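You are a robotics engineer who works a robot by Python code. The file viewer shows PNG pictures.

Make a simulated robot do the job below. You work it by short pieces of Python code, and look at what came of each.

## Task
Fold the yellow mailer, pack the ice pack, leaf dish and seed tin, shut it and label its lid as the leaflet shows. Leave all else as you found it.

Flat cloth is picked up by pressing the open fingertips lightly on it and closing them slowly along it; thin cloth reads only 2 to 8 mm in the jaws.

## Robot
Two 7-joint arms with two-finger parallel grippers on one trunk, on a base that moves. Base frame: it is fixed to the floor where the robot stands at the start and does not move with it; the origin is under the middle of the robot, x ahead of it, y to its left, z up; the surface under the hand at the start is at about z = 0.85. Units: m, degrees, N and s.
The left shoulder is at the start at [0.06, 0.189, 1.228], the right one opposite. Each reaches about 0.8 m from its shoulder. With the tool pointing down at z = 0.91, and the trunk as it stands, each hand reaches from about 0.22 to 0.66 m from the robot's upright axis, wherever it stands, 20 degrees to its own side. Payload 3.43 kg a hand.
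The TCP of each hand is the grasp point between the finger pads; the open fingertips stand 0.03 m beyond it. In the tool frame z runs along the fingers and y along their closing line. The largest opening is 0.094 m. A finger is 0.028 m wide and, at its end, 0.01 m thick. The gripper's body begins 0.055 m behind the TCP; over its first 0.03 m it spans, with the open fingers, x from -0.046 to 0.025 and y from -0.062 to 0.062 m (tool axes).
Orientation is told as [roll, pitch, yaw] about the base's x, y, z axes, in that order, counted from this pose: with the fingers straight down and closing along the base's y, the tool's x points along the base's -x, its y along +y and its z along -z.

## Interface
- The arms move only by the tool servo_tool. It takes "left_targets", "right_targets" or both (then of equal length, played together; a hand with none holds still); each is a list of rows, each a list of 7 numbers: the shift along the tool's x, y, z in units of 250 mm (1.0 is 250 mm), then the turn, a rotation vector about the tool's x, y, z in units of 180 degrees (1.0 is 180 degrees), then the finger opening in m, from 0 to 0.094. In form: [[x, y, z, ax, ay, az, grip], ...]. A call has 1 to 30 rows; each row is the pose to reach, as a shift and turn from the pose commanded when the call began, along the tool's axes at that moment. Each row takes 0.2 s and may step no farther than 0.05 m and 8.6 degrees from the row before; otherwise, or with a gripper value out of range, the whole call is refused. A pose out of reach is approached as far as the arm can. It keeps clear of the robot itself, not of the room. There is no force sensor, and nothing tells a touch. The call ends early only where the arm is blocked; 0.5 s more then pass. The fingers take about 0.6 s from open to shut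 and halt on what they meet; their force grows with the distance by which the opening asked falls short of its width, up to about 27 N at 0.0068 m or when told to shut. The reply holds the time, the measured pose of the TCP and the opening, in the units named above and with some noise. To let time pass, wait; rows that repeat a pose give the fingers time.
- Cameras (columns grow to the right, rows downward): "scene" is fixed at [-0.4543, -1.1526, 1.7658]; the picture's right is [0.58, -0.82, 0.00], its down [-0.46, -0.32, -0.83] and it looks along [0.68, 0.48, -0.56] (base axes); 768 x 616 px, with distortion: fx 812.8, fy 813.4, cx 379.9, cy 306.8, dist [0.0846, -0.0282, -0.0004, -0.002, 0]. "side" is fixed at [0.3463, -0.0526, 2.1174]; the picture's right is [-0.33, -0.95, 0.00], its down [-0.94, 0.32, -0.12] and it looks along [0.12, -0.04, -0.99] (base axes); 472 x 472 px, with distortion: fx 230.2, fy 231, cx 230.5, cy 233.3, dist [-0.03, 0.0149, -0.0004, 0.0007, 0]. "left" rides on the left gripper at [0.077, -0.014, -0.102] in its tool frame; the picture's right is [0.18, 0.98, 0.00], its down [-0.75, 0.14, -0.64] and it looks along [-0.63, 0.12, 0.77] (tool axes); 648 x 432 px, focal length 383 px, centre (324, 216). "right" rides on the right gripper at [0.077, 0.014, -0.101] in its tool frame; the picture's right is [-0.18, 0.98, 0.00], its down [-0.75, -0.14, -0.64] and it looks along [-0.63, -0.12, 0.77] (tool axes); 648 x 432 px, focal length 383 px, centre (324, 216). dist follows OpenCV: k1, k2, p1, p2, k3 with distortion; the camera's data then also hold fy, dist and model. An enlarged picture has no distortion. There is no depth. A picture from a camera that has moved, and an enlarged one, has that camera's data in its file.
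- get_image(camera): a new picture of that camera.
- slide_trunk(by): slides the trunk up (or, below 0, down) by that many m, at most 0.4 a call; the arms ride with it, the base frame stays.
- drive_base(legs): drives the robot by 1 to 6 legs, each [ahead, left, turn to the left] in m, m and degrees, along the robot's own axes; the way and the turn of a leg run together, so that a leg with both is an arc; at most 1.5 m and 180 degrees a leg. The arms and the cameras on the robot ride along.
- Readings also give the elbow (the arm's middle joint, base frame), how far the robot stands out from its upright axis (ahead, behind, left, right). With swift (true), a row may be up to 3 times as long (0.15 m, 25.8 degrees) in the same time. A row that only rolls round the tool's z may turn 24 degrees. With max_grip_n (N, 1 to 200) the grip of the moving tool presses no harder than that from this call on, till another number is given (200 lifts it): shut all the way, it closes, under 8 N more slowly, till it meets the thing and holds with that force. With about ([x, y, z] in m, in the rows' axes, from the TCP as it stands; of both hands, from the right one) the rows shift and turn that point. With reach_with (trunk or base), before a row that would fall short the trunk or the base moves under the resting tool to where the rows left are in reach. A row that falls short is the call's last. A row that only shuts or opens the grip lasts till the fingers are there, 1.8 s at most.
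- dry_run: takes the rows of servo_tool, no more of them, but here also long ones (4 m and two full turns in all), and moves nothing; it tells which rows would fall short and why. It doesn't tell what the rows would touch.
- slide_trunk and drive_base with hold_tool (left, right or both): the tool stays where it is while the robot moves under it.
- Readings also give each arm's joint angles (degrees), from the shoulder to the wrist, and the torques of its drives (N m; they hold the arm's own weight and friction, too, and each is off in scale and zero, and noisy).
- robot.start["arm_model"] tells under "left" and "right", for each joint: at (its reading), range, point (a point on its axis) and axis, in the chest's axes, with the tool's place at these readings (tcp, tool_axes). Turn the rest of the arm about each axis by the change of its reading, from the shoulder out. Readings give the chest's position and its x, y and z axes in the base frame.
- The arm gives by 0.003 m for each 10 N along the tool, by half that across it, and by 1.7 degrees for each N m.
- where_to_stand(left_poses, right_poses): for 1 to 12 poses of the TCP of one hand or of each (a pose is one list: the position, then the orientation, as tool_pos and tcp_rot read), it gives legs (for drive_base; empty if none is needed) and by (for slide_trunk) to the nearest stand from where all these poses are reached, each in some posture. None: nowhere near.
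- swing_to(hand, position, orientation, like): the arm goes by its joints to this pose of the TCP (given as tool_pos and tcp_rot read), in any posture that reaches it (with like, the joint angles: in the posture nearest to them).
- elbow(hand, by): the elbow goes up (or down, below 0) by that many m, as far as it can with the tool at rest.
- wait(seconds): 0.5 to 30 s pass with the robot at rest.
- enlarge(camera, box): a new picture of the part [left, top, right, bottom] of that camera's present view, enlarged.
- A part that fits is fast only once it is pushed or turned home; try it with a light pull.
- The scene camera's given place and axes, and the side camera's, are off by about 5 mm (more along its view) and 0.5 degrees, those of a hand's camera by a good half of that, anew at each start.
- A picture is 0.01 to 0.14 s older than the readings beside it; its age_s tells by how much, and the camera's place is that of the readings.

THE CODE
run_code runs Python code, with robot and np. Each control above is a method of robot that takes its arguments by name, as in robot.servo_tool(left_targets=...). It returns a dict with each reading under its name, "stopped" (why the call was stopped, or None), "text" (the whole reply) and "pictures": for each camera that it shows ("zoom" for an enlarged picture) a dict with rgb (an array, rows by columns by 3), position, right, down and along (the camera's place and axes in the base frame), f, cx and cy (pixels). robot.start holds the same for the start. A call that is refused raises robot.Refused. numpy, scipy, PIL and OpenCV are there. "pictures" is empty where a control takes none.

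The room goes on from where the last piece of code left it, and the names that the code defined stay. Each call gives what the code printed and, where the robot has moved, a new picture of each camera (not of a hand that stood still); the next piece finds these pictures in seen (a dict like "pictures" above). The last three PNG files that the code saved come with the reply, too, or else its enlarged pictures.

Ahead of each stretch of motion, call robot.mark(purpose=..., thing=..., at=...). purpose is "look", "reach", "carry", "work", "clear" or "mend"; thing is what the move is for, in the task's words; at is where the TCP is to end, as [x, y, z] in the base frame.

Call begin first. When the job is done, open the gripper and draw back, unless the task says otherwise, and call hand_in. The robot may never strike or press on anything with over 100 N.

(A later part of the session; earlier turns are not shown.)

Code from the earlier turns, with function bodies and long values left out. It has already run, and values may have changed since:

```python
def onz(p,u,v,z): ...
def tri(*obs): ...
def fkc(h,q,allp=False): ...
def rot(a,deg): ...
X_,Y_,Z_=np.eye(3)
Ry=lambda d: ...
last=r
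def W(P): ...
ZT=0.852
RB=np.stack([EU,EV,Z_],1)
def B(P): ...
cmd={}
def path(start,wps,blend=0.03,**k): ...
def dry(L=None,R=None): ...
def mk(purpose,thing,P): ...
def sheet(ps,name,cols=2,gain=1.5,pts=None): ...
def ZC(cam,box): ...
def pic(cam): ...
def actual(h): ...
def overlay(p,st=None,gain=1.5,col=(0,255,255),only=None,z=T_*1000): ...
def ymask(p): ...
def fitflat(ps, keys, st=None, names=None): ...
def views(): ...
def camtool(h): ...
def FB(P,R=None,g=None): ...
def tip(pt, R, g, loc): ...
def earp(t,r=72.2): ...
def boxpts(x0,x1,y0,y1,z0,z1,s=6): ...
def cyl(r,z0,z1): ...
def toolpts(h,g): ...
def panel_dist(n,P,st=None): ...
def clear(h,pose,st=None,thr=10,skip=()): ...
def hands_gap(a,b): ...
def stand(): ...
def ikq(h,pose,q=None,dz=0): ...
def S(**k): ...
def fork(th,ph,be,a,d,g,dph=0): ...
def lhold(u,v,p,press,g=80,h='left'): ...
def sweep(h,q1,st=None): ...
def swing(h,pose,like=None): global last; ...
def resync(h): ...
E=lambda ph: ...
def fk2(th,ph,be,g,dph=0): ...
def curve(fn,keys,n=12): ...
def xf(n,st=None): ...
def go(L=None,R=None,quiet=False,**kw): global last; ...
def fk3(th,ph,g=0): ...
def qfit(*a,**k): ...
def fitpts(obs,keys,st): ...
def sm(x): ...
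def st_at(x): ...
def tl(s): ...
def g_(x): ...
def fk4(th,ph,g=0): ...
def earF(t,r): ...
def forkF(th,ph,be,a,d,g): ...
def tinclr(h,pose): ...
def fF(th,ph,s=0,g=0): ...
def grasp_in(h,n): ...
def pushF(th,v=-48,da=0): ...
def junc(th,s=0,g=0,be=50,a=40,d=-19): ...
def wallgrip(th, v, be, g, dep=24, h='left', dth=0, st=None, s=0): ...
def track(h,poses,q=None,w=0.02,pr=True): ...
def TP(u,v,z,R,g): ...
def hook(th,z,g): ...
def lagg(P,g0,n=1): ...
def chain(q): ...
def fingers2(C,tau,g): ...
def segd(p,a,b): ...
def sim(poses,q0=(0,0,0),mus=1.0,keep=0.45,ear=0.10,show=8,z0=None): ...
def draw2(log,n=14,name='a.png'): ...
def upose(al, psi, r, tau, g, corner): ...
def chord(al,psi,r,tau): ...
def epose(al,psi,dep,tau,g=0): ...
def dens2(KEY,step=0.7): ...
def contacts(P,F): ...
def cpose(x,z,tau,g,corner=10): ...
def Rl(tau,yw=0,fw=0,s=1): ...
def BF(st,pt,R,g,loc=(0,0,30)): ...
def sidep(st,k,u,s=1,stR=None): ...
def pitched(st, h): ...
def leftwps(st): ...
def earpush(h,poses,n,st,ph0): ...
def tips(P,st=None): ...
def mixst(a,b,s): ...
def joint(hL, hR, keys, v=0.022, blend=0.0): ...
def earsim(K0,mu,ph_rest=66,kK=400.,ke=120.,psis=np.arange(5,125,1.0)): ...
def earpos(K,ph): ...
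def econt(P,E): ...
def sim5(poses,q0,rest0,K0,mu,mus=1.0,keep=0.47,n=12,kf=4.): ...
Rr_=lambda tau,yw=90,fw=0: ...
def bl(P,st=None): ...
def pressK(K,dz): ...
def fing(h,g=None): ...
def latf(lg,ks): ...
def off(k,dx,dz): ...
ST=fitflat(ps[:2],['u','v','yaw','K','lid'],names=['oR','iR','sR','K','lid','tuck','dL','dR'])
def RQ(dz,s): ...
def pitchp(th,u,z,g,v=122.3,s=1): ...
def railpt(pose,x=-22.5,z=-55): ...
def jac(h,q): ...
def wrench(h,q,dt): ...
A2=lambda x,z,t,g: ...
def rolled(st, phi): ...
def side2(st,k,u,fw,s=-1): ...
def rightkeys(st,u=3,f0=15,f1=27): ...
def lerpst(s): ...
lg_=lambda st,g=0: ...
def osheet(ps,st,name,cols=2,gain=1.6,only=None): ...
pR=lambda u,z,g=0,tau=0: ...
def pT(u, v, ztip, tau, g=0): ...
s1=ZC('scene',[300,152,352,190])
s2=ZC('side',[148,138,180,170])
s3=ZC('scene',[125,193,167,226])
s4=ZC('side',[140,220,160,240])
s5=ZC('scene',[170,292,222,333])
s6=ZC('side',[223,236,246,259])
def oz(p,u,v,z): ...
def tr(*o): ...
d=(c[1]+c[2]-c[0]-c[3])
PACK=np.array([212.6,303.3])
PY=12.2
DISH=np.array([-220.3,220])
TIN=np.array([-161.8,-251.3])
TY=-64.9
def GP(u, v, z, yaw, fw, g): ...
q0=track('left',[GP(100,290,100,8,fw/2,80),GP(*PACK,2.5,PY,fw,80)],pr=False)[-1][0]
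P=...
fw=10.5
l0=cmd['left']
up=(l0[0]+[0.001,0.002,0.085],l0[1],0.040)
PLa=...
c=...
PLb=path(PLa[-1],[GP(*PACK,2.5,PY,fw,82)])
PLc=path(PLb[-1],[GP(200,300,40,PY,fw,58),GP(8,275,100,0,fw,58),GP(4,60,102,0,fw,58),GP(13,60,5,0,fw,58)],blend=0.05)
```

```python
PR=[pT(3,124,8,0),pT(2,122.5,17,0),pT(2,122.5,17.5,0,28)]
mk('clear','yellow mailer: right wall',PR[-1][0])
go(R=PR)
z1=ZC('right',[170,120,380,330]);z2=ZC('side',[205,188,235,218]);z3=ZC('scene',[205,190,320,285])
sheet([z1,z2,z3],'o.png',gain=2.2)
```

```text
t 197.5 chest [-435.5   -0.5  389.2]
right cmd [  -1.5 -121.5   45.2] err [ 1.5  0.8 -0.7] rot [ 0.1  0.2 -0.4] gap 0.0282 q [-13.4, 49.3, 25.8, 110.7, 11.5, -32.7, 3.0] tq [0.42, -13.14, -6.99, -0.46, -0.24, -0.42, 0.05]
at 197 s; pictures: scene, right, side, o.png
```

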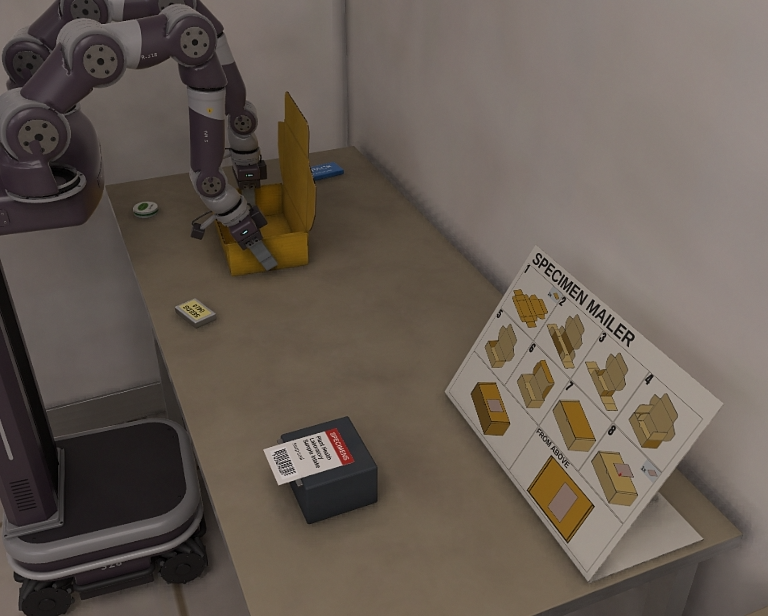

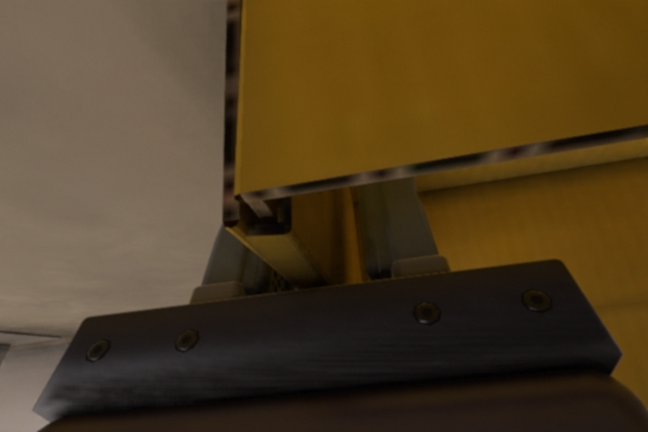

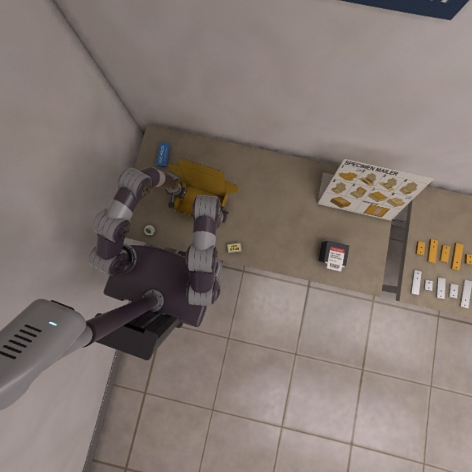

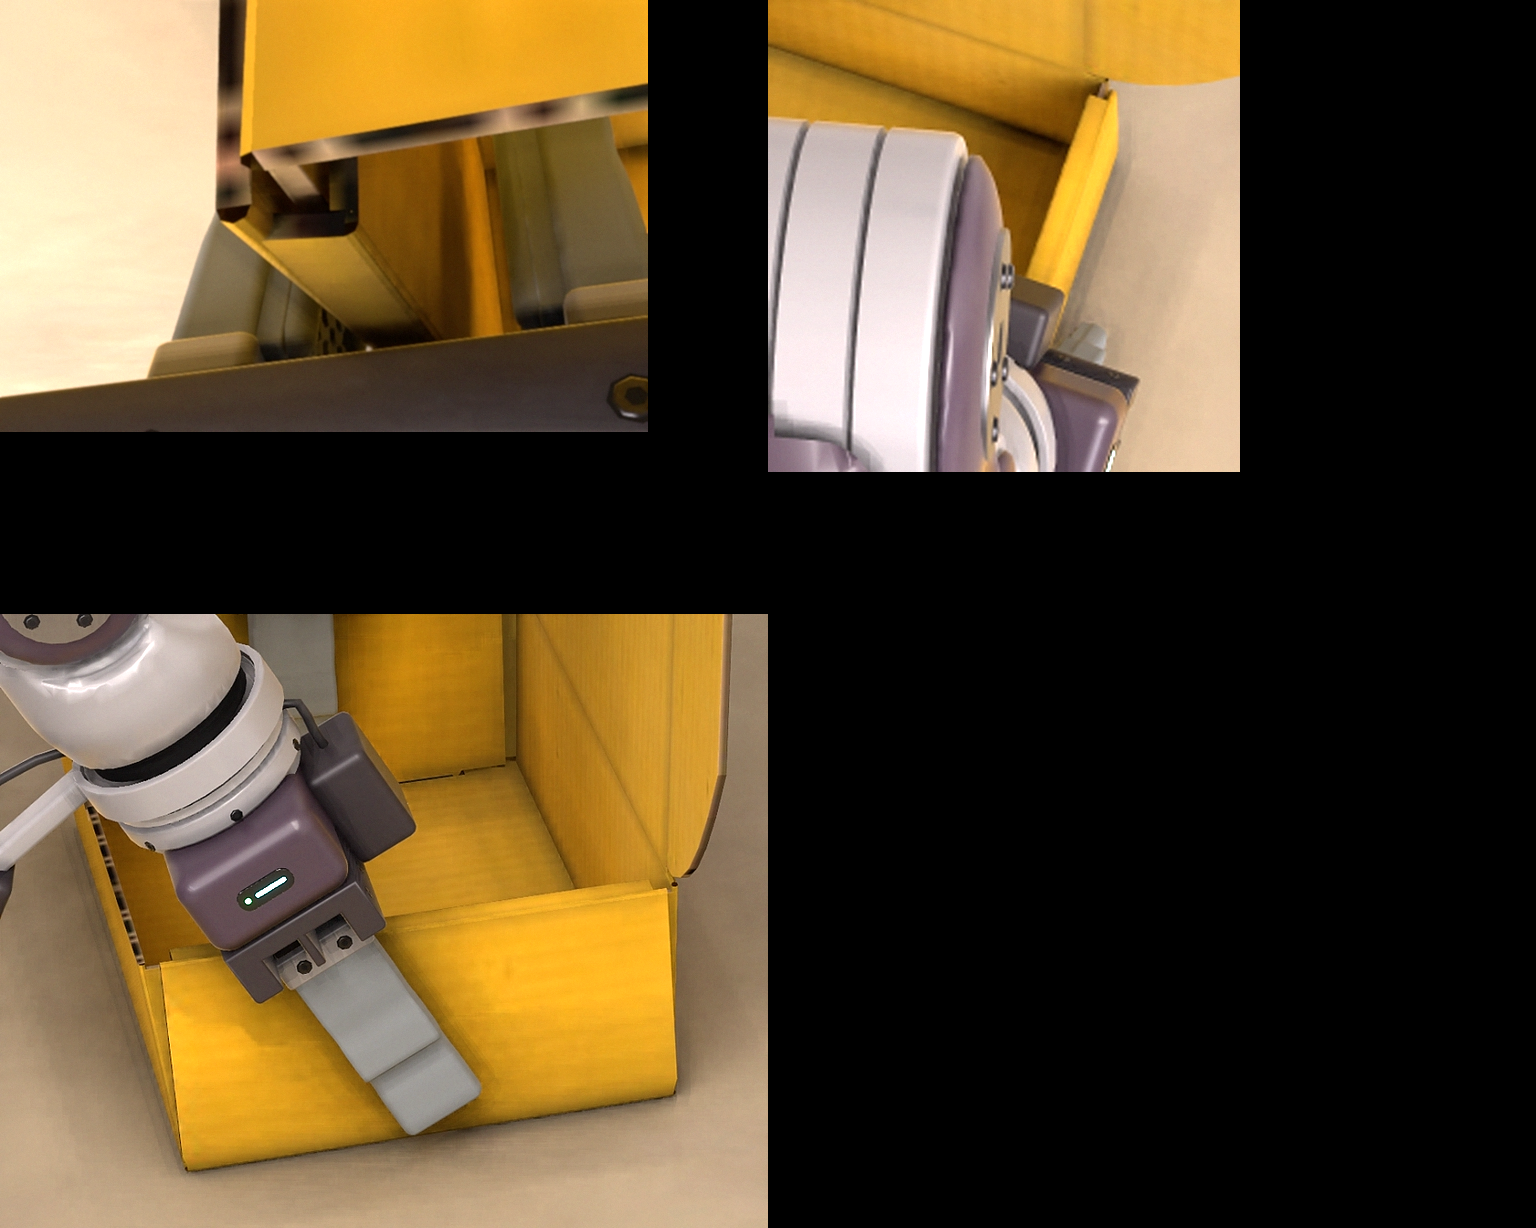

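```python
ST.update(u=11.5,v=0.5,yaw=0,z=0,roll=0,pitch=0,oR=90,sR=85,iR=95,sL=85,iL=95,eKR=90,eFR=90,F=86,K=88,lid=-1)
r0=cmd['right']
for fT in (14,18):
    upR=(r0[0]+[-0.004,-0.001,0.088],r0[1],0.036)
    PRa=path('right',[(r0[0]+[0,0,0.02],r0[1],0.03),upR,GP(-90,-215,100,-35,20,60),GP(*TIN,35,TY,fT,70)],blend=0.05)
    PRb=path(PRa[-1],[GP(*TIN,2.5,TY,fT,70)])
    PRc=path(PRb[-1],[GP(-155,-245,70,TY+5,fT,47),GP(-60,-160,108,-30,fT,47),GP(40,-61,105,0,fT,47),GP(46,-61,5,0,fT,47)],blend=0.05)
    print(len(PRa),len(PRc))
    for p in PRa+PRb+PRc:
        c=clear('right',p,ST,thr=12,skip=('floor','table'))
        if c: print(tips([p]),c)
    track('right',(PRa+PRb+PRc)[::3]+PRc[-1:]);dry(R=PRa+PRb+PRc)
```

```text
11 12
[(0, -122, 43, 30)] ['f+/sR 10', 'f+/iR 9']
[(-3, -124, 84, 34)] ['f+/sR 10', 'f+/iR 9']
[(37, -62, 8, 47)] ['body/sR 7', 'body/iR 7']
[-13  45  25 114  12 -31   2] 0.0
[-11  31  22 128  24 -26   3] 0.0
[ -4  30  26 133  29 -27  15] 0.0
[  3  35  35 129  26 -30  36] 0.0
[  4  43  39 122  23 -33  41] 0.0
[ -3  31  25 134  32 -22  23] 0.0
[-13  39   5 133  52 -11 -13] 0.1
[ -19   53  -10  120  123   -6 -101] 0.3
[-19  53  24  89 108  -5 -90] 0.1
[-19  52  24  89 108  -5 -90] 0.0
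dry 25 rows: every row is in reach
11 12
[(0, -122, 43, 30)] ['f+/sR 10', 'f+/iR 9']
[(-3, -124, 84, 34)] ['f+/sR 10', 'f+/iR 9']
[(38, -62, 9, 47)] ['body/sR 7', 'body/iR 6']
[-13  45  25 114  12 -31   2] 0.0
[-11  31  22 128  23 -26   3] 0.0
[ -5  30  26 133  30 -28  15] 0.0
[ -1  36  36 129  30 -34  36] 0.0
[  0  43  40 122  28 -37  41] 0.0
[ -7  31  27 134  35 -27  23] 0.0
[-15  35  12 131  47 -17  -5] 0.0
[-20  50  -4 121  69  -8 -46] 0.1
[-20  57  14  98  42  -9 -22] 0.1
[-20  57  14  98  41  -9 -22] 0.0
dry 25 rows: every row is in reach
at 197 s; pictures: scene, side
```

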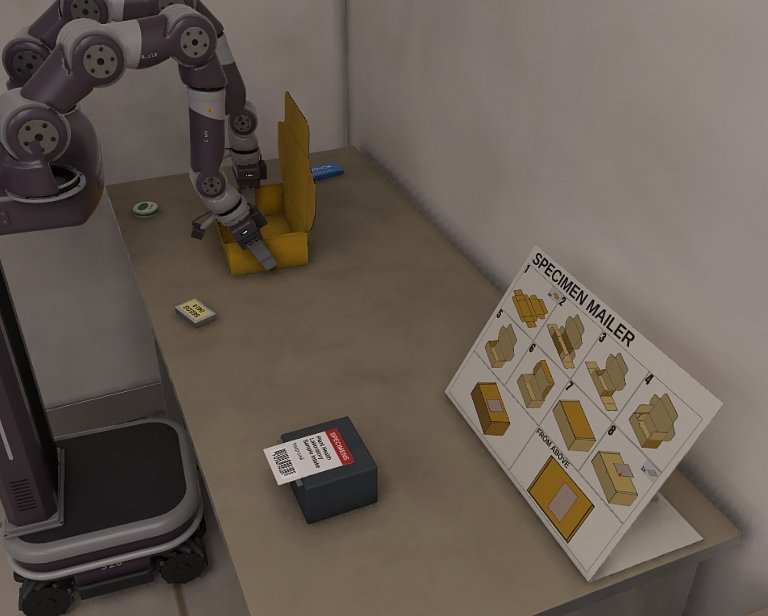

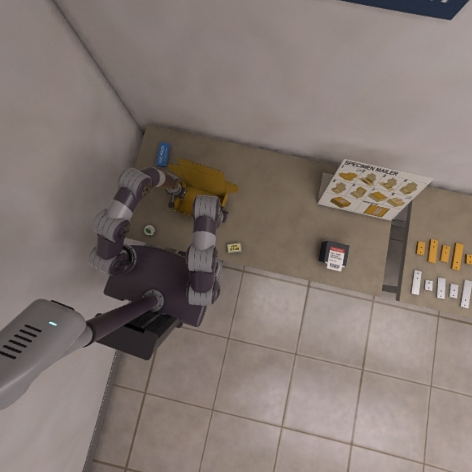

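```python
l0=cmd['left']
PLa=[(l0[0]+[0.001,0.001,0.003],l0[1],0.028)]
PLa+=path(PLa[0],[(l0[0]+[0.002,0.001,0.088],l0[1],0.036),GP(40,270,105,5,3,70),GP(190,298,70,PY,10.5,82),GP(*PACK,32,PY,10.5,82)],blend=0.04)
PRa=path('right',[(r0[0]+[0,0,0.02],r0[1],0.03),upR,GP(-90,-215,100,-35,20,60),GP(*TIN,32,TY,18,70)],blend=0.04,N=len(PLa))
print(tips(PLa));print(tips(PRa))
for p in PLa:
    c=clear('left',p,ST,thr=7,skip=('floor','table'));assert not c,c
for p in PRa:
    c=clear('right',p,ST,thr=7,skip=('floor','table'));assert not c,c
mk('reach','ice pack',PLa[-1][0])
go(PLa,PRa,max_grip_n=18)
za=ZC('scene',[170,90,380,345]);zb=ZC('side',[130,130,275,275]);pl=pic('left');pr=pic('right')
def boxpts3(c,yaw,L,Wd,z):
    d=np.array([np.cos(np.radians(yaw)),np.sin(np.radians(yaw))]);n=np.array([-d[1],d[0]])
    return np.array([np.r_[c+a*d*L/2+b*n*Wd/2,z] for a in(-1,1) for b in(-1,1)])/1000
sheet([pl,pr],'o.png',pts=[W(boxpts3(PACK,PY,138.5,58,15)),W(boxpts3(TIN,TY,73.7,47,15))])
```

```text
[(-4, 122, 13, 28), (-4, 122, 37, 30), (-3, 126, 78, 35), (4, 157, 100, 44), (13, 197, 102, 53), (22, 236, 104, 62), (46, 269, 102, 70), (85, 280, 93, 74), (125, 288, 85, 78), (165, 295, 74, 81), (195, 301, 48, 82), (203, 303, 34, 82)]
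[(0, -122, 41, 30), (-2, -123, 78, 34), (-18, -138, 103, 39), (-37, -157, 106, 45), (-56, -176, 105, 49), (-75, -195, 105, 54), (-94, -211, 100, 58), (-112, -224, 90, 62), (-130, -234, 75, 64), (-147, -243, 59, 67), (-165, -252, 43, 69), (-172, -255, 36, 70)]
t 200.8 chest [-434.    -1.7  389.4]
left cmd [209.4 302.6  64. ] err [ 3.  -0.3 -0.6] rot [0.1 0.2 0. ] gap 0.0821 q [10.6, 82.9, 1.3, 40.2, -0.7, 45.2, 2.0] tq [-0.49, -20.55, -10.93, -5.59, -0.2, -0.17, -0.14]
right cmd [-164.2 -246.3   64.7] err [2.8 1.  0.3] rot [-0.1 -0.  -0.1] gap 0.0695 q [-0.3, 37.9, 36.9, 128.4, 29.9, -34.6, 39.1] tq [0.17, -10.0, -5.06, 1.89, -0.14, -0.24, 0.04]
at 201 s; pictures: scene, right, left, side, o.png
```

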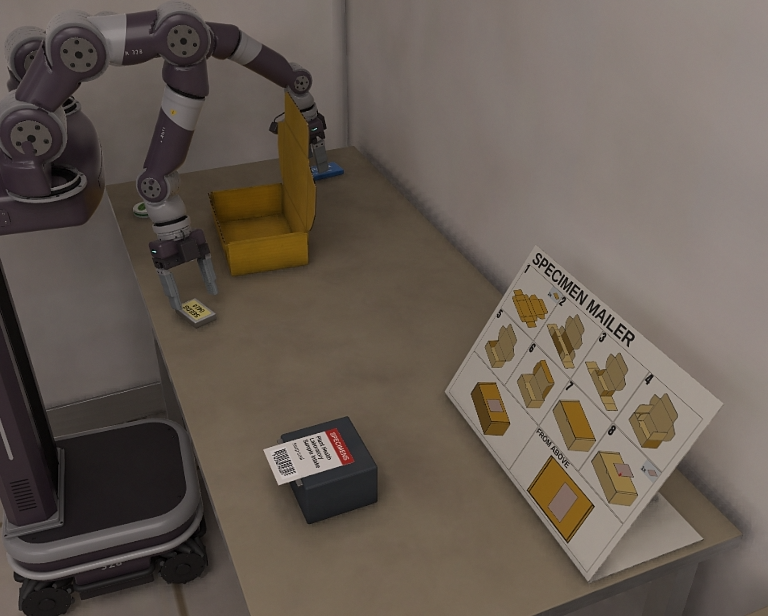

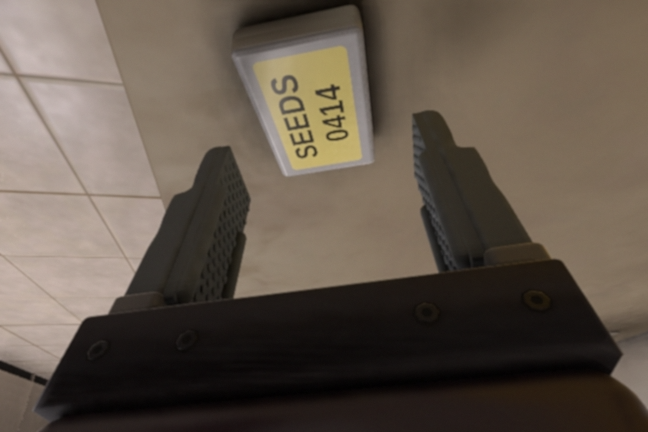

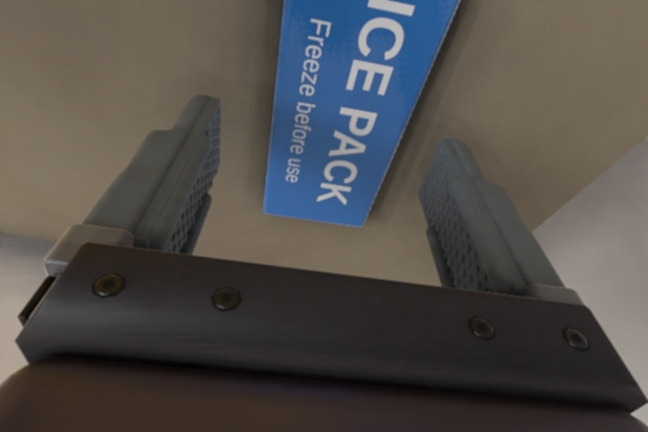

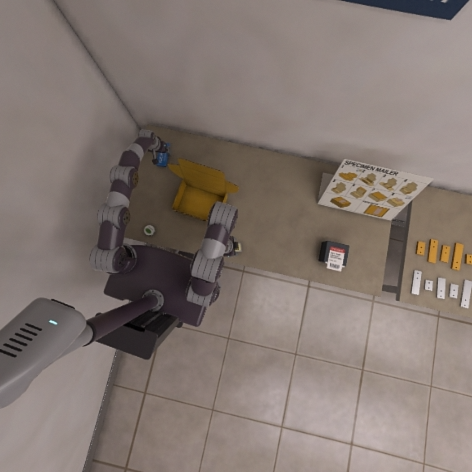

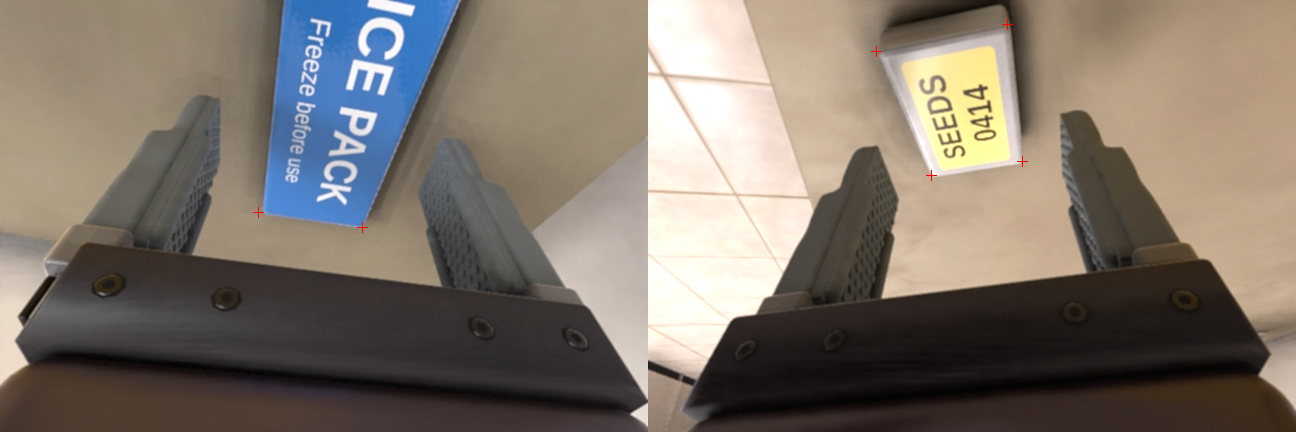

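```python
st=fitflat([za,zb],['u','v','yaw','lid','F','K'],ST,names=['K','F','lid','tuck','dL','dR','oR','oL'])
z1=ZC('scene',[200,170,325,285]);z2=ZC('side',[165,160,245,230])
osheet([z1,z2],st,'o.png');sheet([z1,z2],'o2.png',gain=1.9)
```

```text
fit {'u': 9.6, 'v': -0.1, 'yaw': 0.1, 'lid': -0.9, 'F': 79.1, 'K': 86.2} inliers 385 of 644
at 201 s; pictures: o.png, o2.png
```

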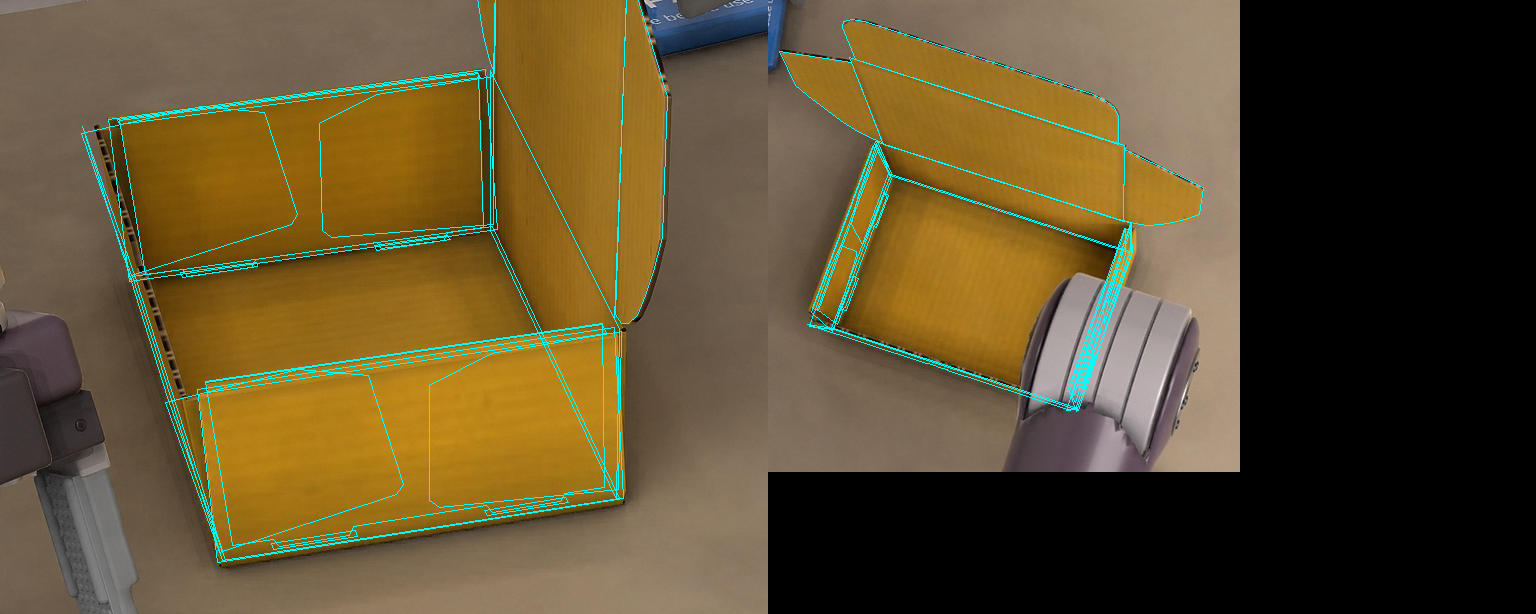

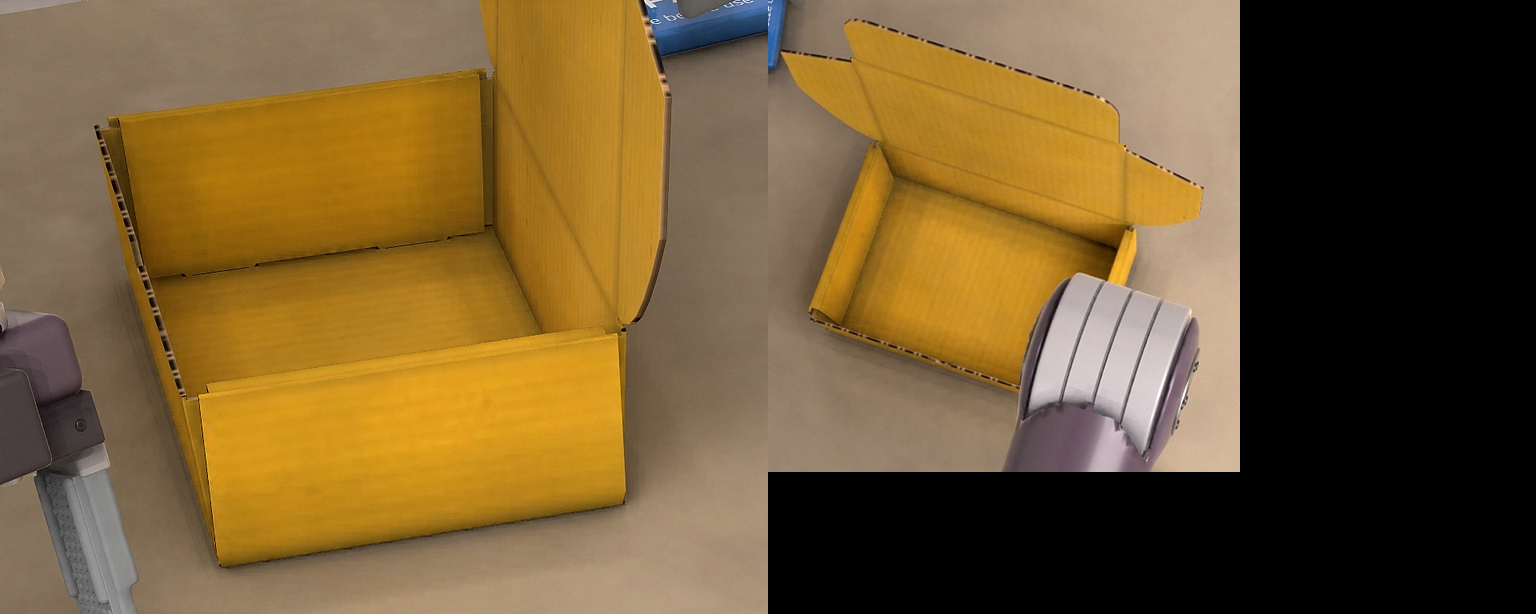

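```python
ST.update(u=9.6,v=0,yaw=0.1,lid=-1,F=85.5,K=86.5)
c=PACK+[-2.5,1.0]
PLb=path('left',[GP(*c,3,PY,10.5,74)],v=0.02);PLb+=[(PLb[-1][0],PLb[-1][1],0.0)]
mk('reach','ice pack',PLb[-1][0])
go(PLb,max_grip_n=18)
pl=pic('left');print(np.round(actual('left')*1000,1))
zs=ZC('scene',[290,130,360,195]);zt=ZC('side',[140,125,190,175])
sheet([pl,zs,zt],'o.png')
```

```text
t 203.5 chest [-433.9   -1.7  389.4]
left cmd [206.9 303.6  35. ] err [ 2.6 -0.9 -0.9] rot [-0.1  0.4  0.2] gap 0.0574 q [10.8, 87.6, 0.9, 36.9, -0.3, 44.4, 1.4] tq [0.16, -20.51, -11.55, -5.73, -0.1, -0.05, -0.23]
[208.  302.1  34.5]
at 204 s; pictures: scene, left, side, o.png
```

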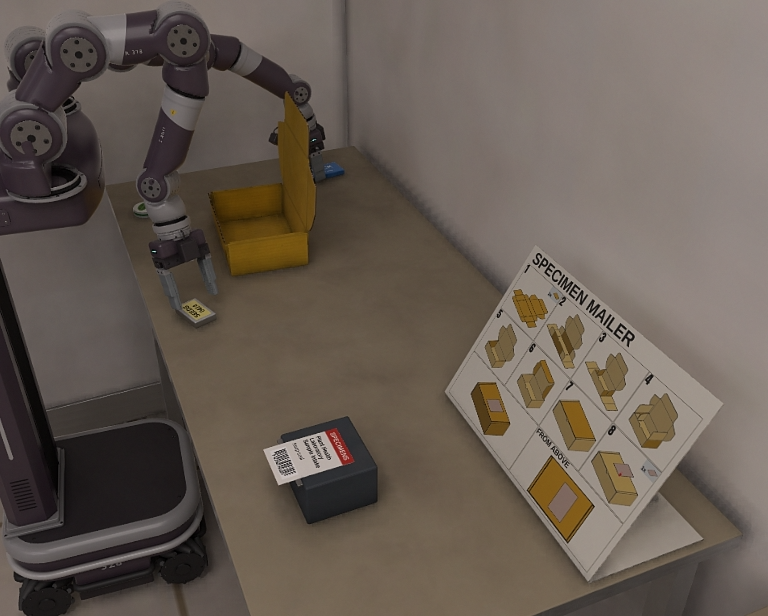

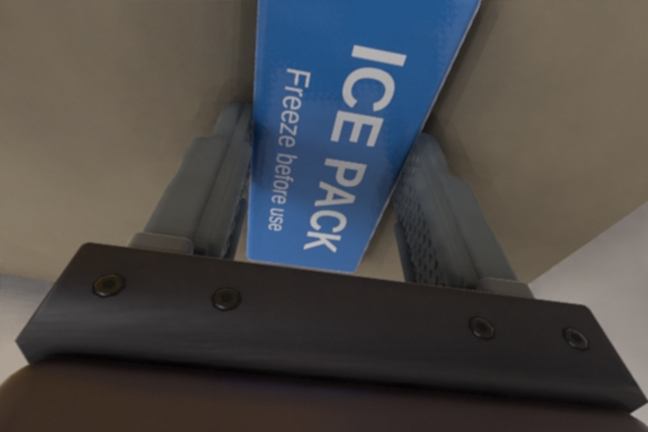

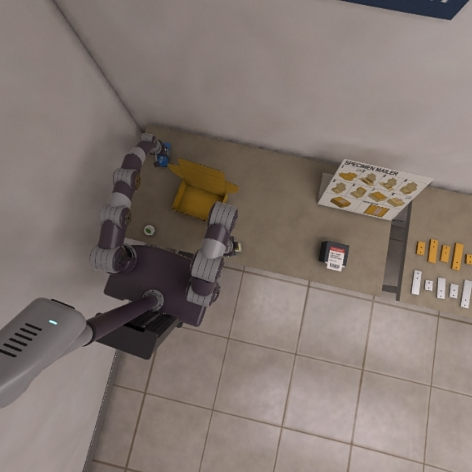

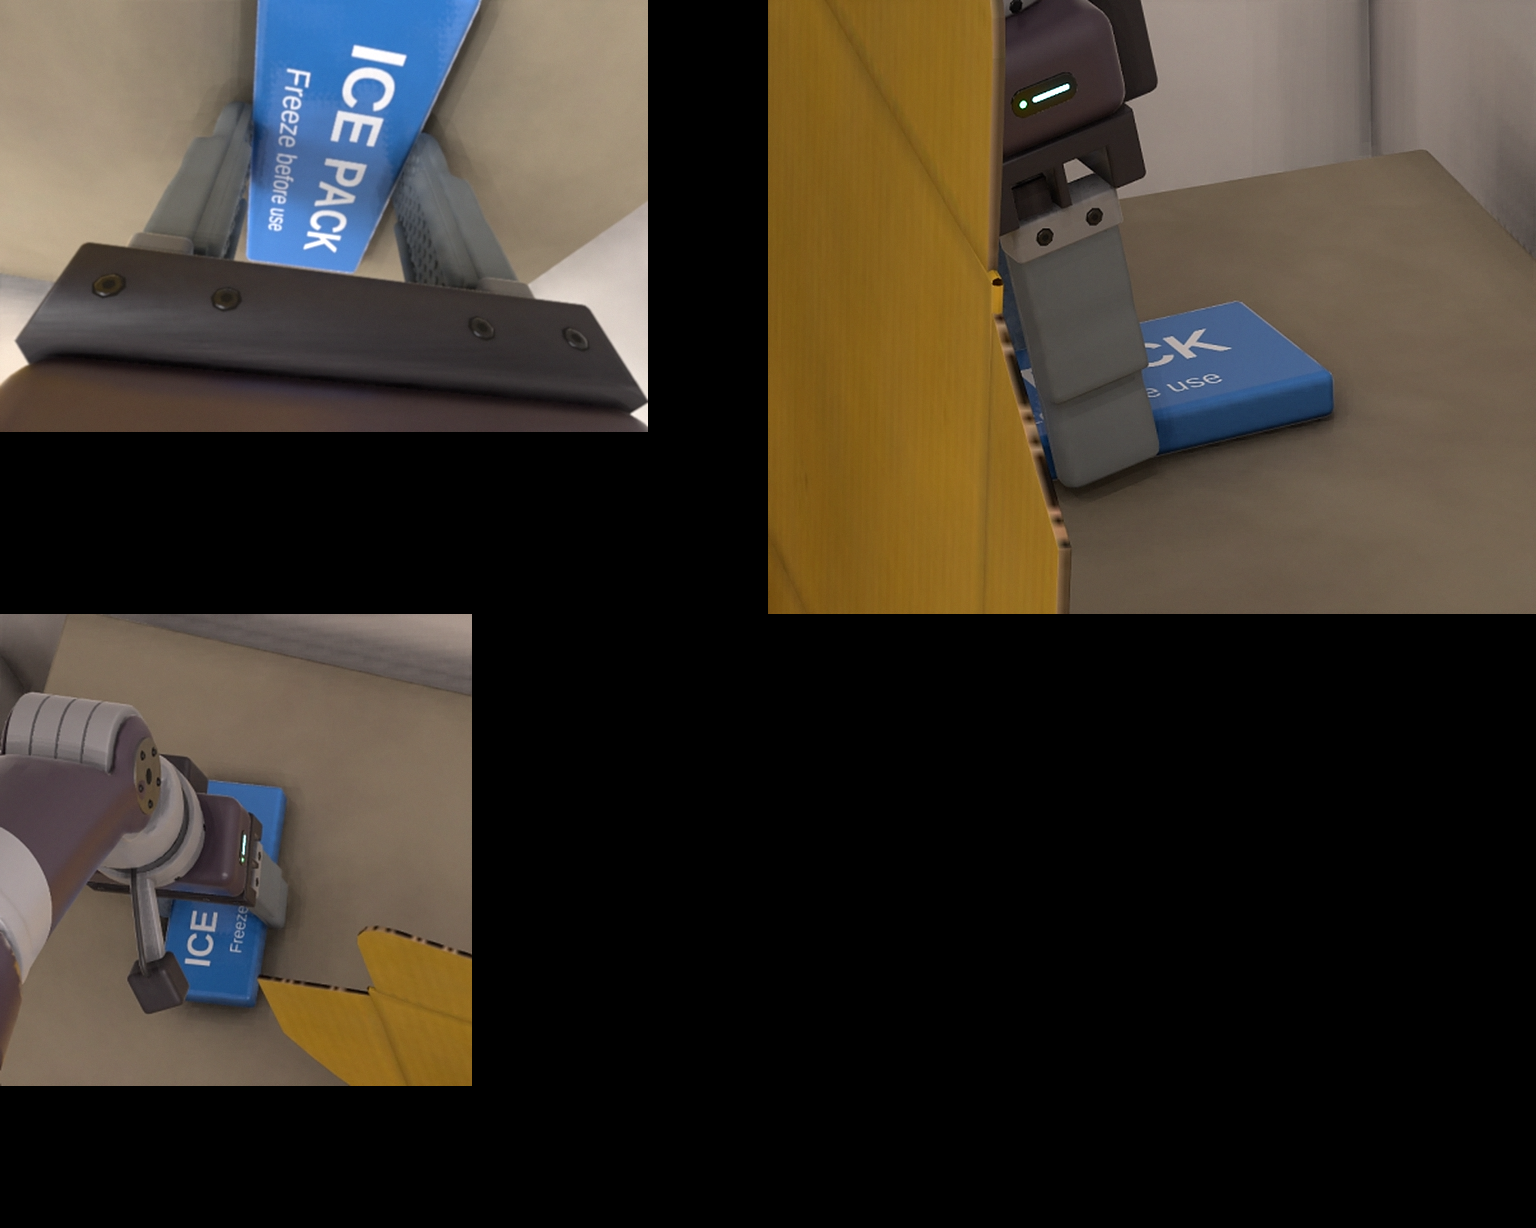

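```python
PLc=path('left',[GP(200,302,42,PY,10.5,0),GP(5,278,104,0,10.5,0),GP(4,60,104,0,10.5,0),GP(7,60,88,0,10.5,0)],blend=0.045,v=0.04)
print(tips(PLc))
mk('carry','ice pack',GP(13,60,5.5,0,10.5,0)[0])
go(PLc)
pl=pic('left');print(np.round(actual('left')*1000,1))
z1=ZC('scene',[200,140,325,285]);z2=ZC('side',[165,160,245,230])
Q=W(boxpts3(np.array([7,60.]),0,138.5,58,100))
sheet([pl,z1,z2],'o.png',pts=[Q,Q,Q])
```

```text
[(197, 303, 27, 0), (169, 299, 51, 0), (133, 295, 63, 0), (98, 290, 75, 0), (62, 286, 86, 0), (26, 280, 98, 0), (1, 254, 106, 0), (-2, 216, 106, 0), (-3, 178, 106, 0), (-3, 141, 106, 0), (-3, 103, 106, 0), (-3, 65, 103, 0), (0, 60, 90, 0)]
t 207.2 chest [-436.    -2.   389.6]
left cmd [  3.7  60.  120. ] err [ 3.6 -1.3 -0.4] rot [0.1 0.2 0. ] gap 0.0574 q [-20.7, 30.9, 33.8, 94.1, -18.2, 12.0, 38.1] tq [-0.38, -14.98, -9.03, -3.87, -0.23, -0.21, -0.17]
[  6.6  57.8 120.7]
at 207 s; pictures: scene, left, side, o.png
```

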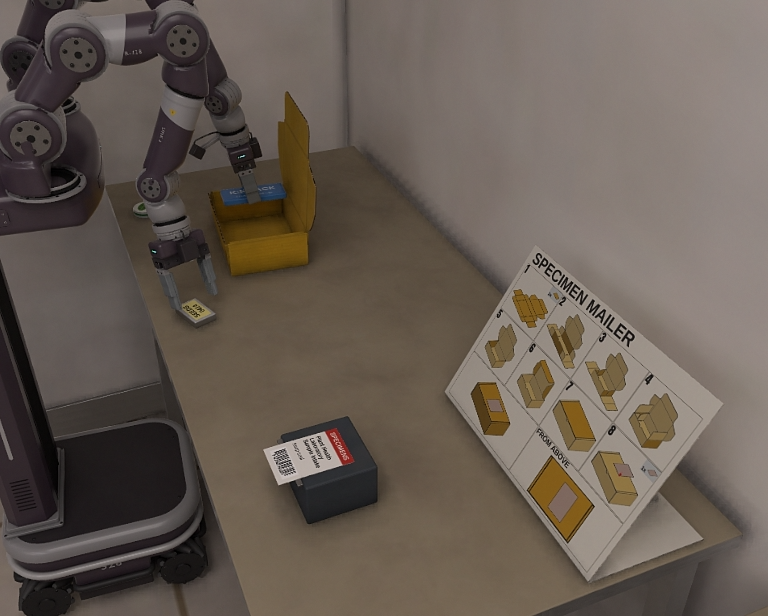

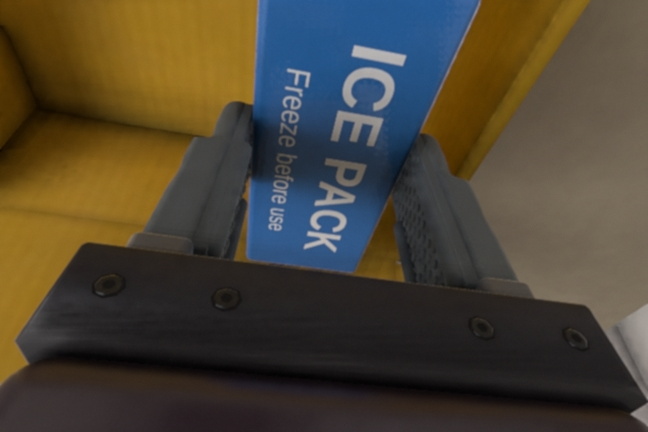

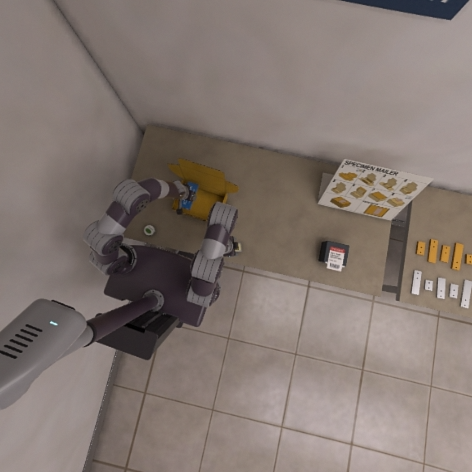

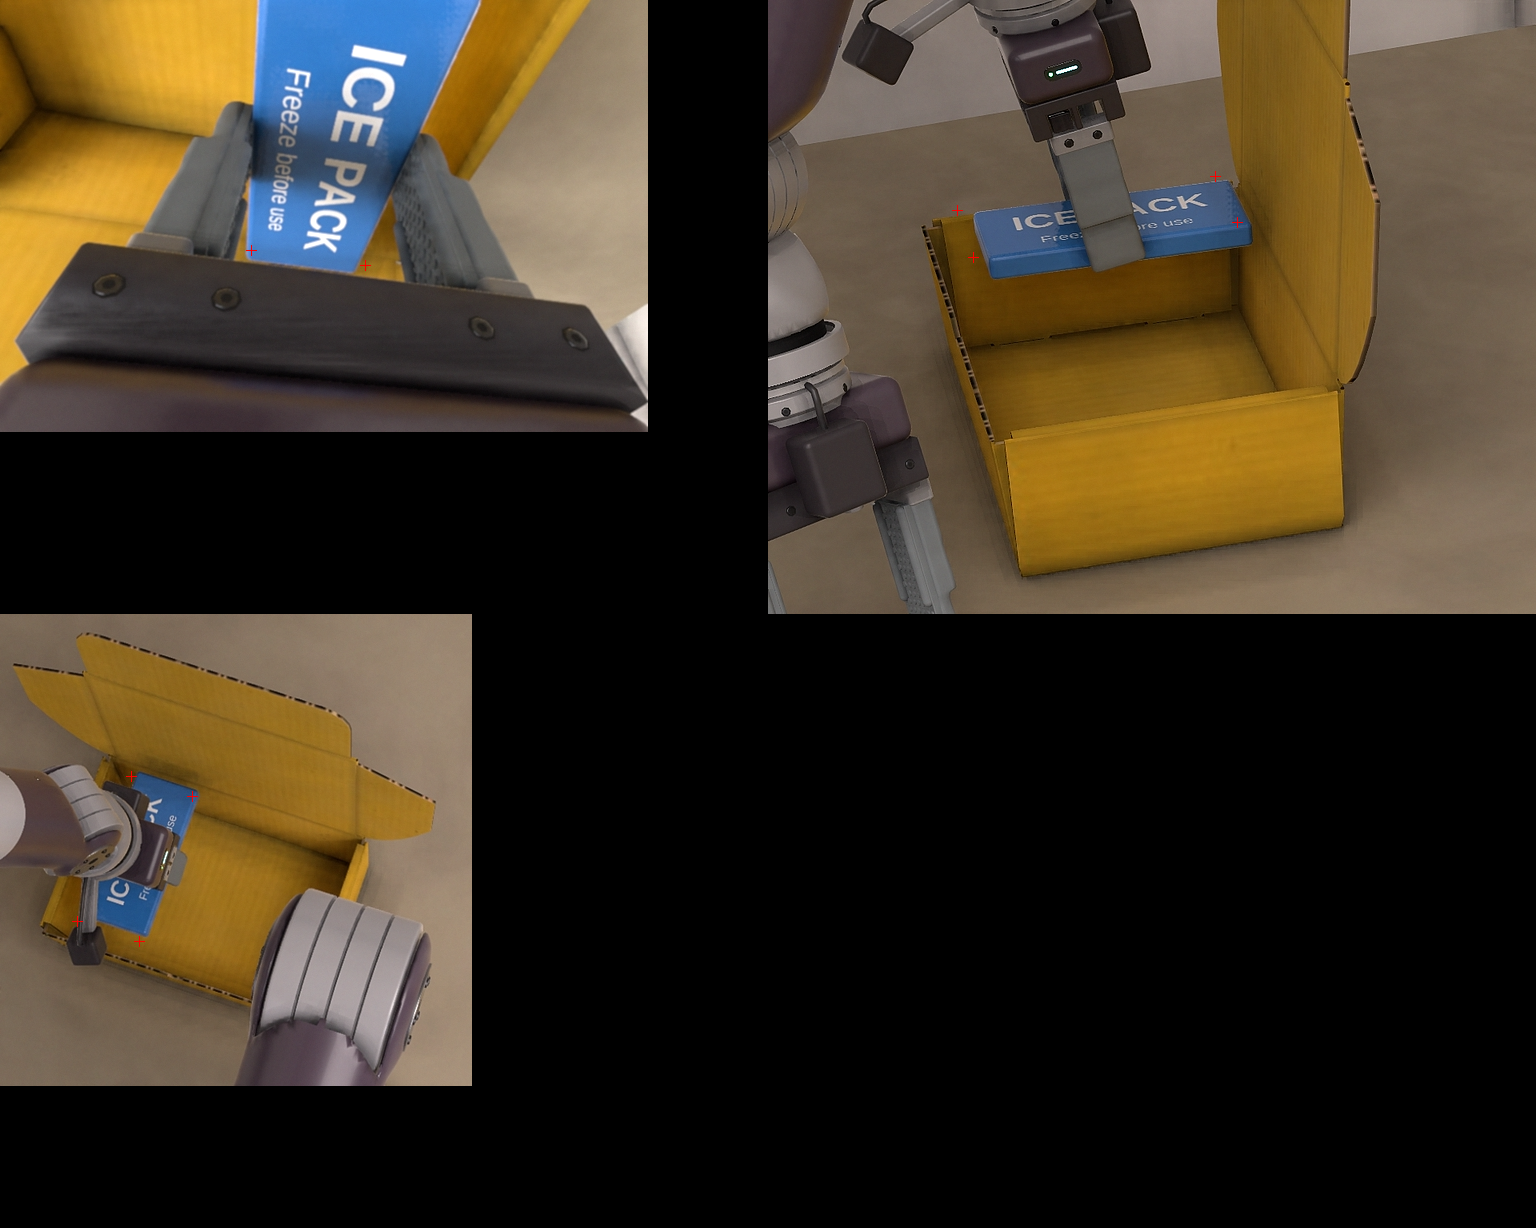

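```python
dn=GP(6.5,63,5.5,0,10.5,0)
for yw,fw_,place in ((0,0,(-27,-12)),(-90,14,(-14,-6)),(-60,12,(-14,-10))):
    P1=path(dn,[GP(4,63,100,0,8,68),GP(-130,160,100,yw*.7,fw_,76),GP(*DISH,3,yw,fw_,80)],blend=0.04)
    P2=path(P1[-1],[GP(-210,210,60,yw,fw_,57),GP(-110,110,108,yw,fw_,57),GP(*place,105,yw,fw_,57),GP(*place,5.5,yw,fw_,66)],blend=0.04)
    print(yw,fw_,len(P1),len(P2))
    o=track('left',[dn]+P1+P2,pr=False)
    for q,e in o[::3]+o[-1:]: print('    ',np.round(q).astype(int),round(e,1))
    for p in P1+P2:
        c=clear('left',p,ST,thr=8,skip=('floor','table'))
        if c: print(tips([p]),c)
```

```text
0 0 11 12
     [-20  38  49  77 -29   7  48] 0.0
     [-19  28  38  93 -10  14  28] 0.0
     [-10  16  43 112  -2   8  12] 0.0
     [  3  19  56 117   0 -12  -3] 0.0
     [ 10  21  61 117   0 -18 -10] 0.0
     [ -9  13  47 119   2   1   7] 0.0
     [-23  22  37 104   0  17  22] 0.0
     [-30  40  31  85   0  24  29] 0.0
     [-30  49  32  79   0  19  29] 0.0
-90 14 15 12
     [-20  38  49  77 -29   7  48] 0.0
     [-19  28  38  94  -9  13  24] 0.0
     [-12   6  61  94  21  10 -35] 0.0
     [ -2 -17  85  90  36  17 -81] 0.0
     [  12  -17   90   95   53   18 -136] 0.0
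     [  28   -1   94   87   53   14 -171] 7.7
     [  12   -8   77  104   54   17 -156] 0.0
     [  -8    9   54  103   47   19 -128] 0.0
     [ -20   29   37   90   35   23 -102] 0.0
     [ -21   43   43   75   44   19 -111] 0.0
     [ -21   43   43   75   44   19 -111] 0.0
-60 12 12 12
     [-20  38  49  77 -29   7  48] 0.0
     [-19  27  38  94 -10  13  25] 0.0
     [-10  -4  71  95  22   9 -38] 0.0
     [   8  -17   87  101   79   10 -134] 0.1
     [  28   -3   94   91   83   12 -171] 15.9
     [   9  -12   79  109   90   11 -159] 0.0
     [ -12   14   42  115   88    9 -136] 0.0
     [-24  47   0 117  49   9 -84] 0.0
     [ -25   50   27   91   70    7 -105] 0.0
     [ -25   50   27   91   70    7 -105] 0.0
[(-22, -12, 8, 66)] ['f-/F 4']
at 207 s; pictures: none, as the robot has not moved
```

```python
P0=path('left',[dn],v=0.03);P0+=[(dn[0],dn[1],0.067)]
P1=path(P0[-1],[GP(5,63,100,0,8,68),GP(-130,160,100,0,0,76),GP(*DISH,28,0,0,80)],blend=0.04)
ok=dry(P0+P1+[GP(*DISH,3,0,0,80)])
assert ok
go(P0)
mk('reach','leaf dish',GP(*DISH,3,0,0,80)[0])
go(P1)
pl=pic('left');print(np.round(actual('left')*1000,1))
z1=ZC('scene',[200,140,325,285]);z2=ZC('side',[165,160,245,230])
Q=W(np.array([np.r_[DISH+28.5*np.array([np.cos(a),np.sin(a)]),15.5] for a in np.arange(8)*np.pi/4])/1000)
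sheet([pl,z1,z2],'o.png',pts=[Q,None,None])
```

```text
dry 16 rows: left hand would fall short: row 13, 14, 15, 16 (row 13: the arm would meet the robot's body; short by 0.009 m and 0.0 degrees; another posture of the arm reaches the last pose; with reach_with the robot looks for a place from which the rows are in reach)
Traceback (most recent call last):
  File "code163", line 4, in <module>
    assert ok
           ^^
AssertionError
at 207 s; pictures: scene, side
```

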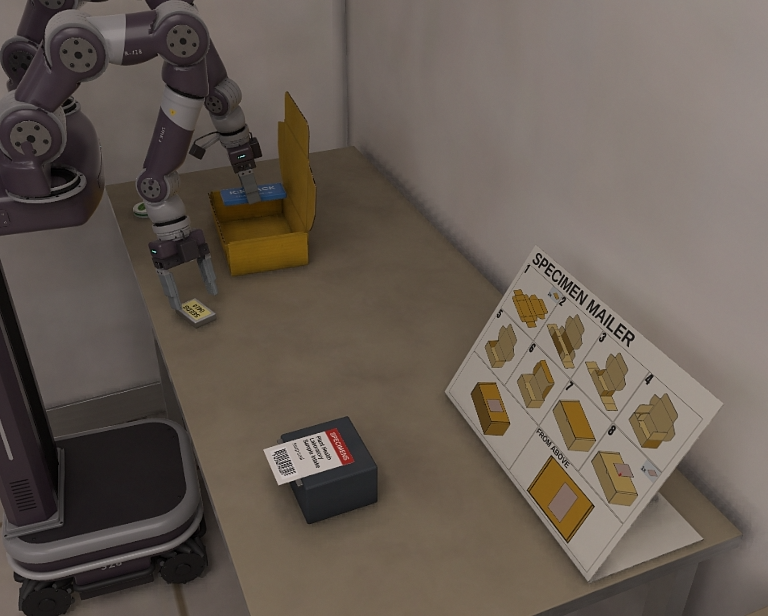

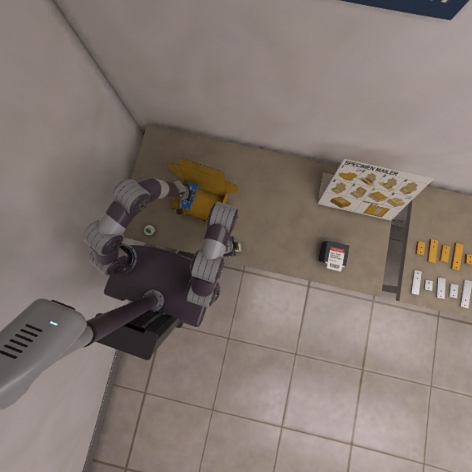

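```python
for yw,fw_,zz in ((0,0,45),(0,-8,60),(-35,0,60),(-50,0,60),(-30,-8,60),(40,0,60)):
    P1=path(P0[-1],[GP(5,63,100,0,8,68),GP(-105,165,98,yw*.5,fw_*.5,76),GP(-180,215,zz,yw,fw_,80),GP(*DISH,25,yw,fw_,80),GP(*DISH,3,yw,fw_,80)],blend=0.03)
    P2=path(P1[-1],[GP(-212,220,30,yw,fw_,57),GP(-160,200,80,yw*.8,0,57),GP(-100,130,108,yw*.5,0,57),GP(-27,-12,105,0,0,57),GP(-27,-12,5.5,0,0,66)],blend=0.03)
    print(yw,fw_,zz);dry(P0+P1+P2)
```

```text
0 0 45
dry 28 rows: left hand would fall short: row 18, 19, 20, 21, 22, 23, 24 (row 18: the arm would meet the robot's body; short by 0.019 m and 0.0 degrees; another posture of the arm reaches the last pose; with reach_with the robot looks for a place from which the rows are in reach)
0 -8 60
dry 28 rows: left hand would fall short: row 15, 16, 17, 18 (row 15: the arm would meet the robot's body; short by 0.039 m and 0.0 degrees; another posture of the arm reaches the last pose; with reach_with the robot looks for a place from which the rows are in reach)
-35 0 60
dry 28 rows: every row is in reach
-50 0 60
dry 29 rows: every row is in reach
-30 -8 60
dry 28 rows: every row is in reach
40 0 60
dry 28 rows: every row is in reach
at 207 s; pictures: scene, side
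```

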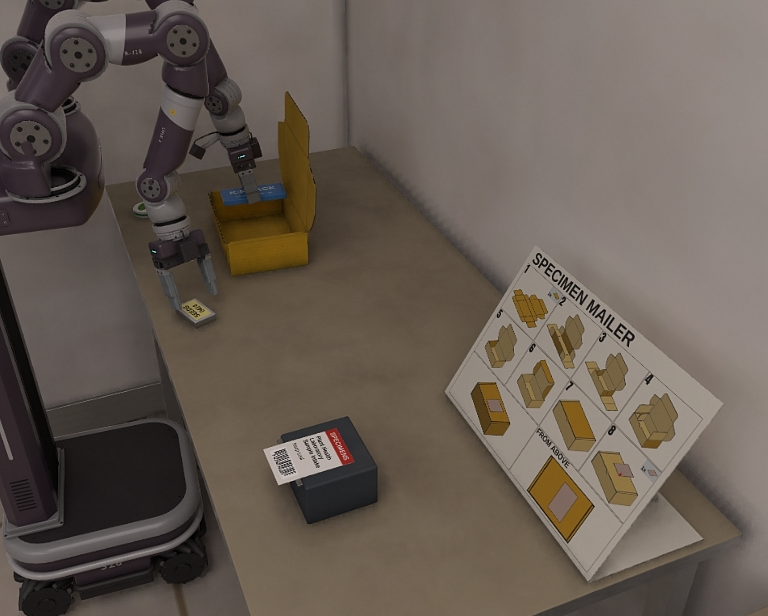

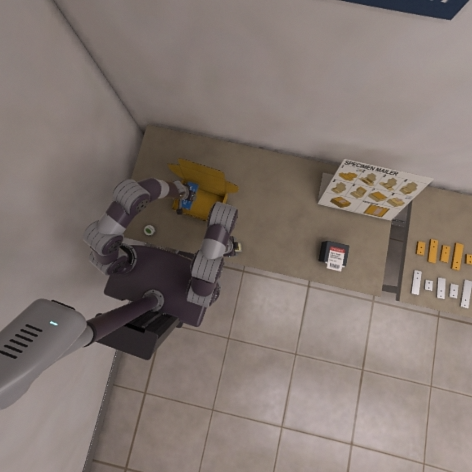

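```python
def elb(h,poses,q=None):
    A=RB.T@np.array(last['chest axes']).T;out=[]
    for q_,e in track(h,poses,q,pr=False):
        pts=fkc(h,q_,True)[2];out.append((stand()+pts@A.T)*1000)
    return np.array(out)
yw=-45
P1=path(P0[-1],[GP(5,63,100,0,8,68),GP(-105,165,98,yw*.5,0,76),GP(-190,215,55,yw,0,80),GP(*DISH,28,yw,0,80)],blend=0.035)
P2=path(GP(*DISH,3,yw,0,57),[GP(-212,220,30,yw,0,57),GP(-160,200,80,yw*.8,0,57),GP(-100,130,108,yw*.5,0,57),GP(-27,-12,105,0,0,57),GP(-27,-12,5.5,0,0,66)],blend=0.03)
E_=elb('left',P0+P1+P2);print(np.round(E_[:,3]).astype(int).tolist());print(np.round(B(last['left_elbow'])*1000))
for p in P0+P1+P2:
    c=clear('left',p,ST,thr=8,skip=('floor','table'))
    if c: print(tips([p]),c)
print(min(hands_gap(p,cmd['right']) for p in P0+P1+P2))
```

```text
[[-148, 102, 549], [-141, 100, 525], [-136, 99, 500], [-135, 99, 490], [-135, 99, 490], [-136, 100, 512], [-145, 104, 544], [-159, 116, 572], [-166, 131, 583], [-171, 147, 589], [-176, 163, 593], [-178, 178, 591], [-178, 191, 581], [-176, 208, 567], [-170, 225, 543], [-167, 231, 530], [-164, 228, 529], [-175, 211, 562], [-183, 193, 586], [-186, 171, 595], [-186, 152, 600], [-183, 131, 596], [-177, 109, 588], [-172, 89, 578], [-164, 69, 562], [-150, 57, 531], [-137, 50, 498], [-133, 48, 484]]
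[-150.  105.  564.]
[(-1, 63, 8, 0)] ['body/sL 7', 'body/iL 8']
[(-1, 63, 8, 67)] ['body/sL 7', 'body/iL 8', 'f+/eFL 7', 'f+/sL 3', 'f+/iL 2']
[(-1, 63, 31, 67)] ['f+/sL 5', 'f+/iL 4']
100.24439714607968
at 207 s; pictures: none, as the robot has not moved
```

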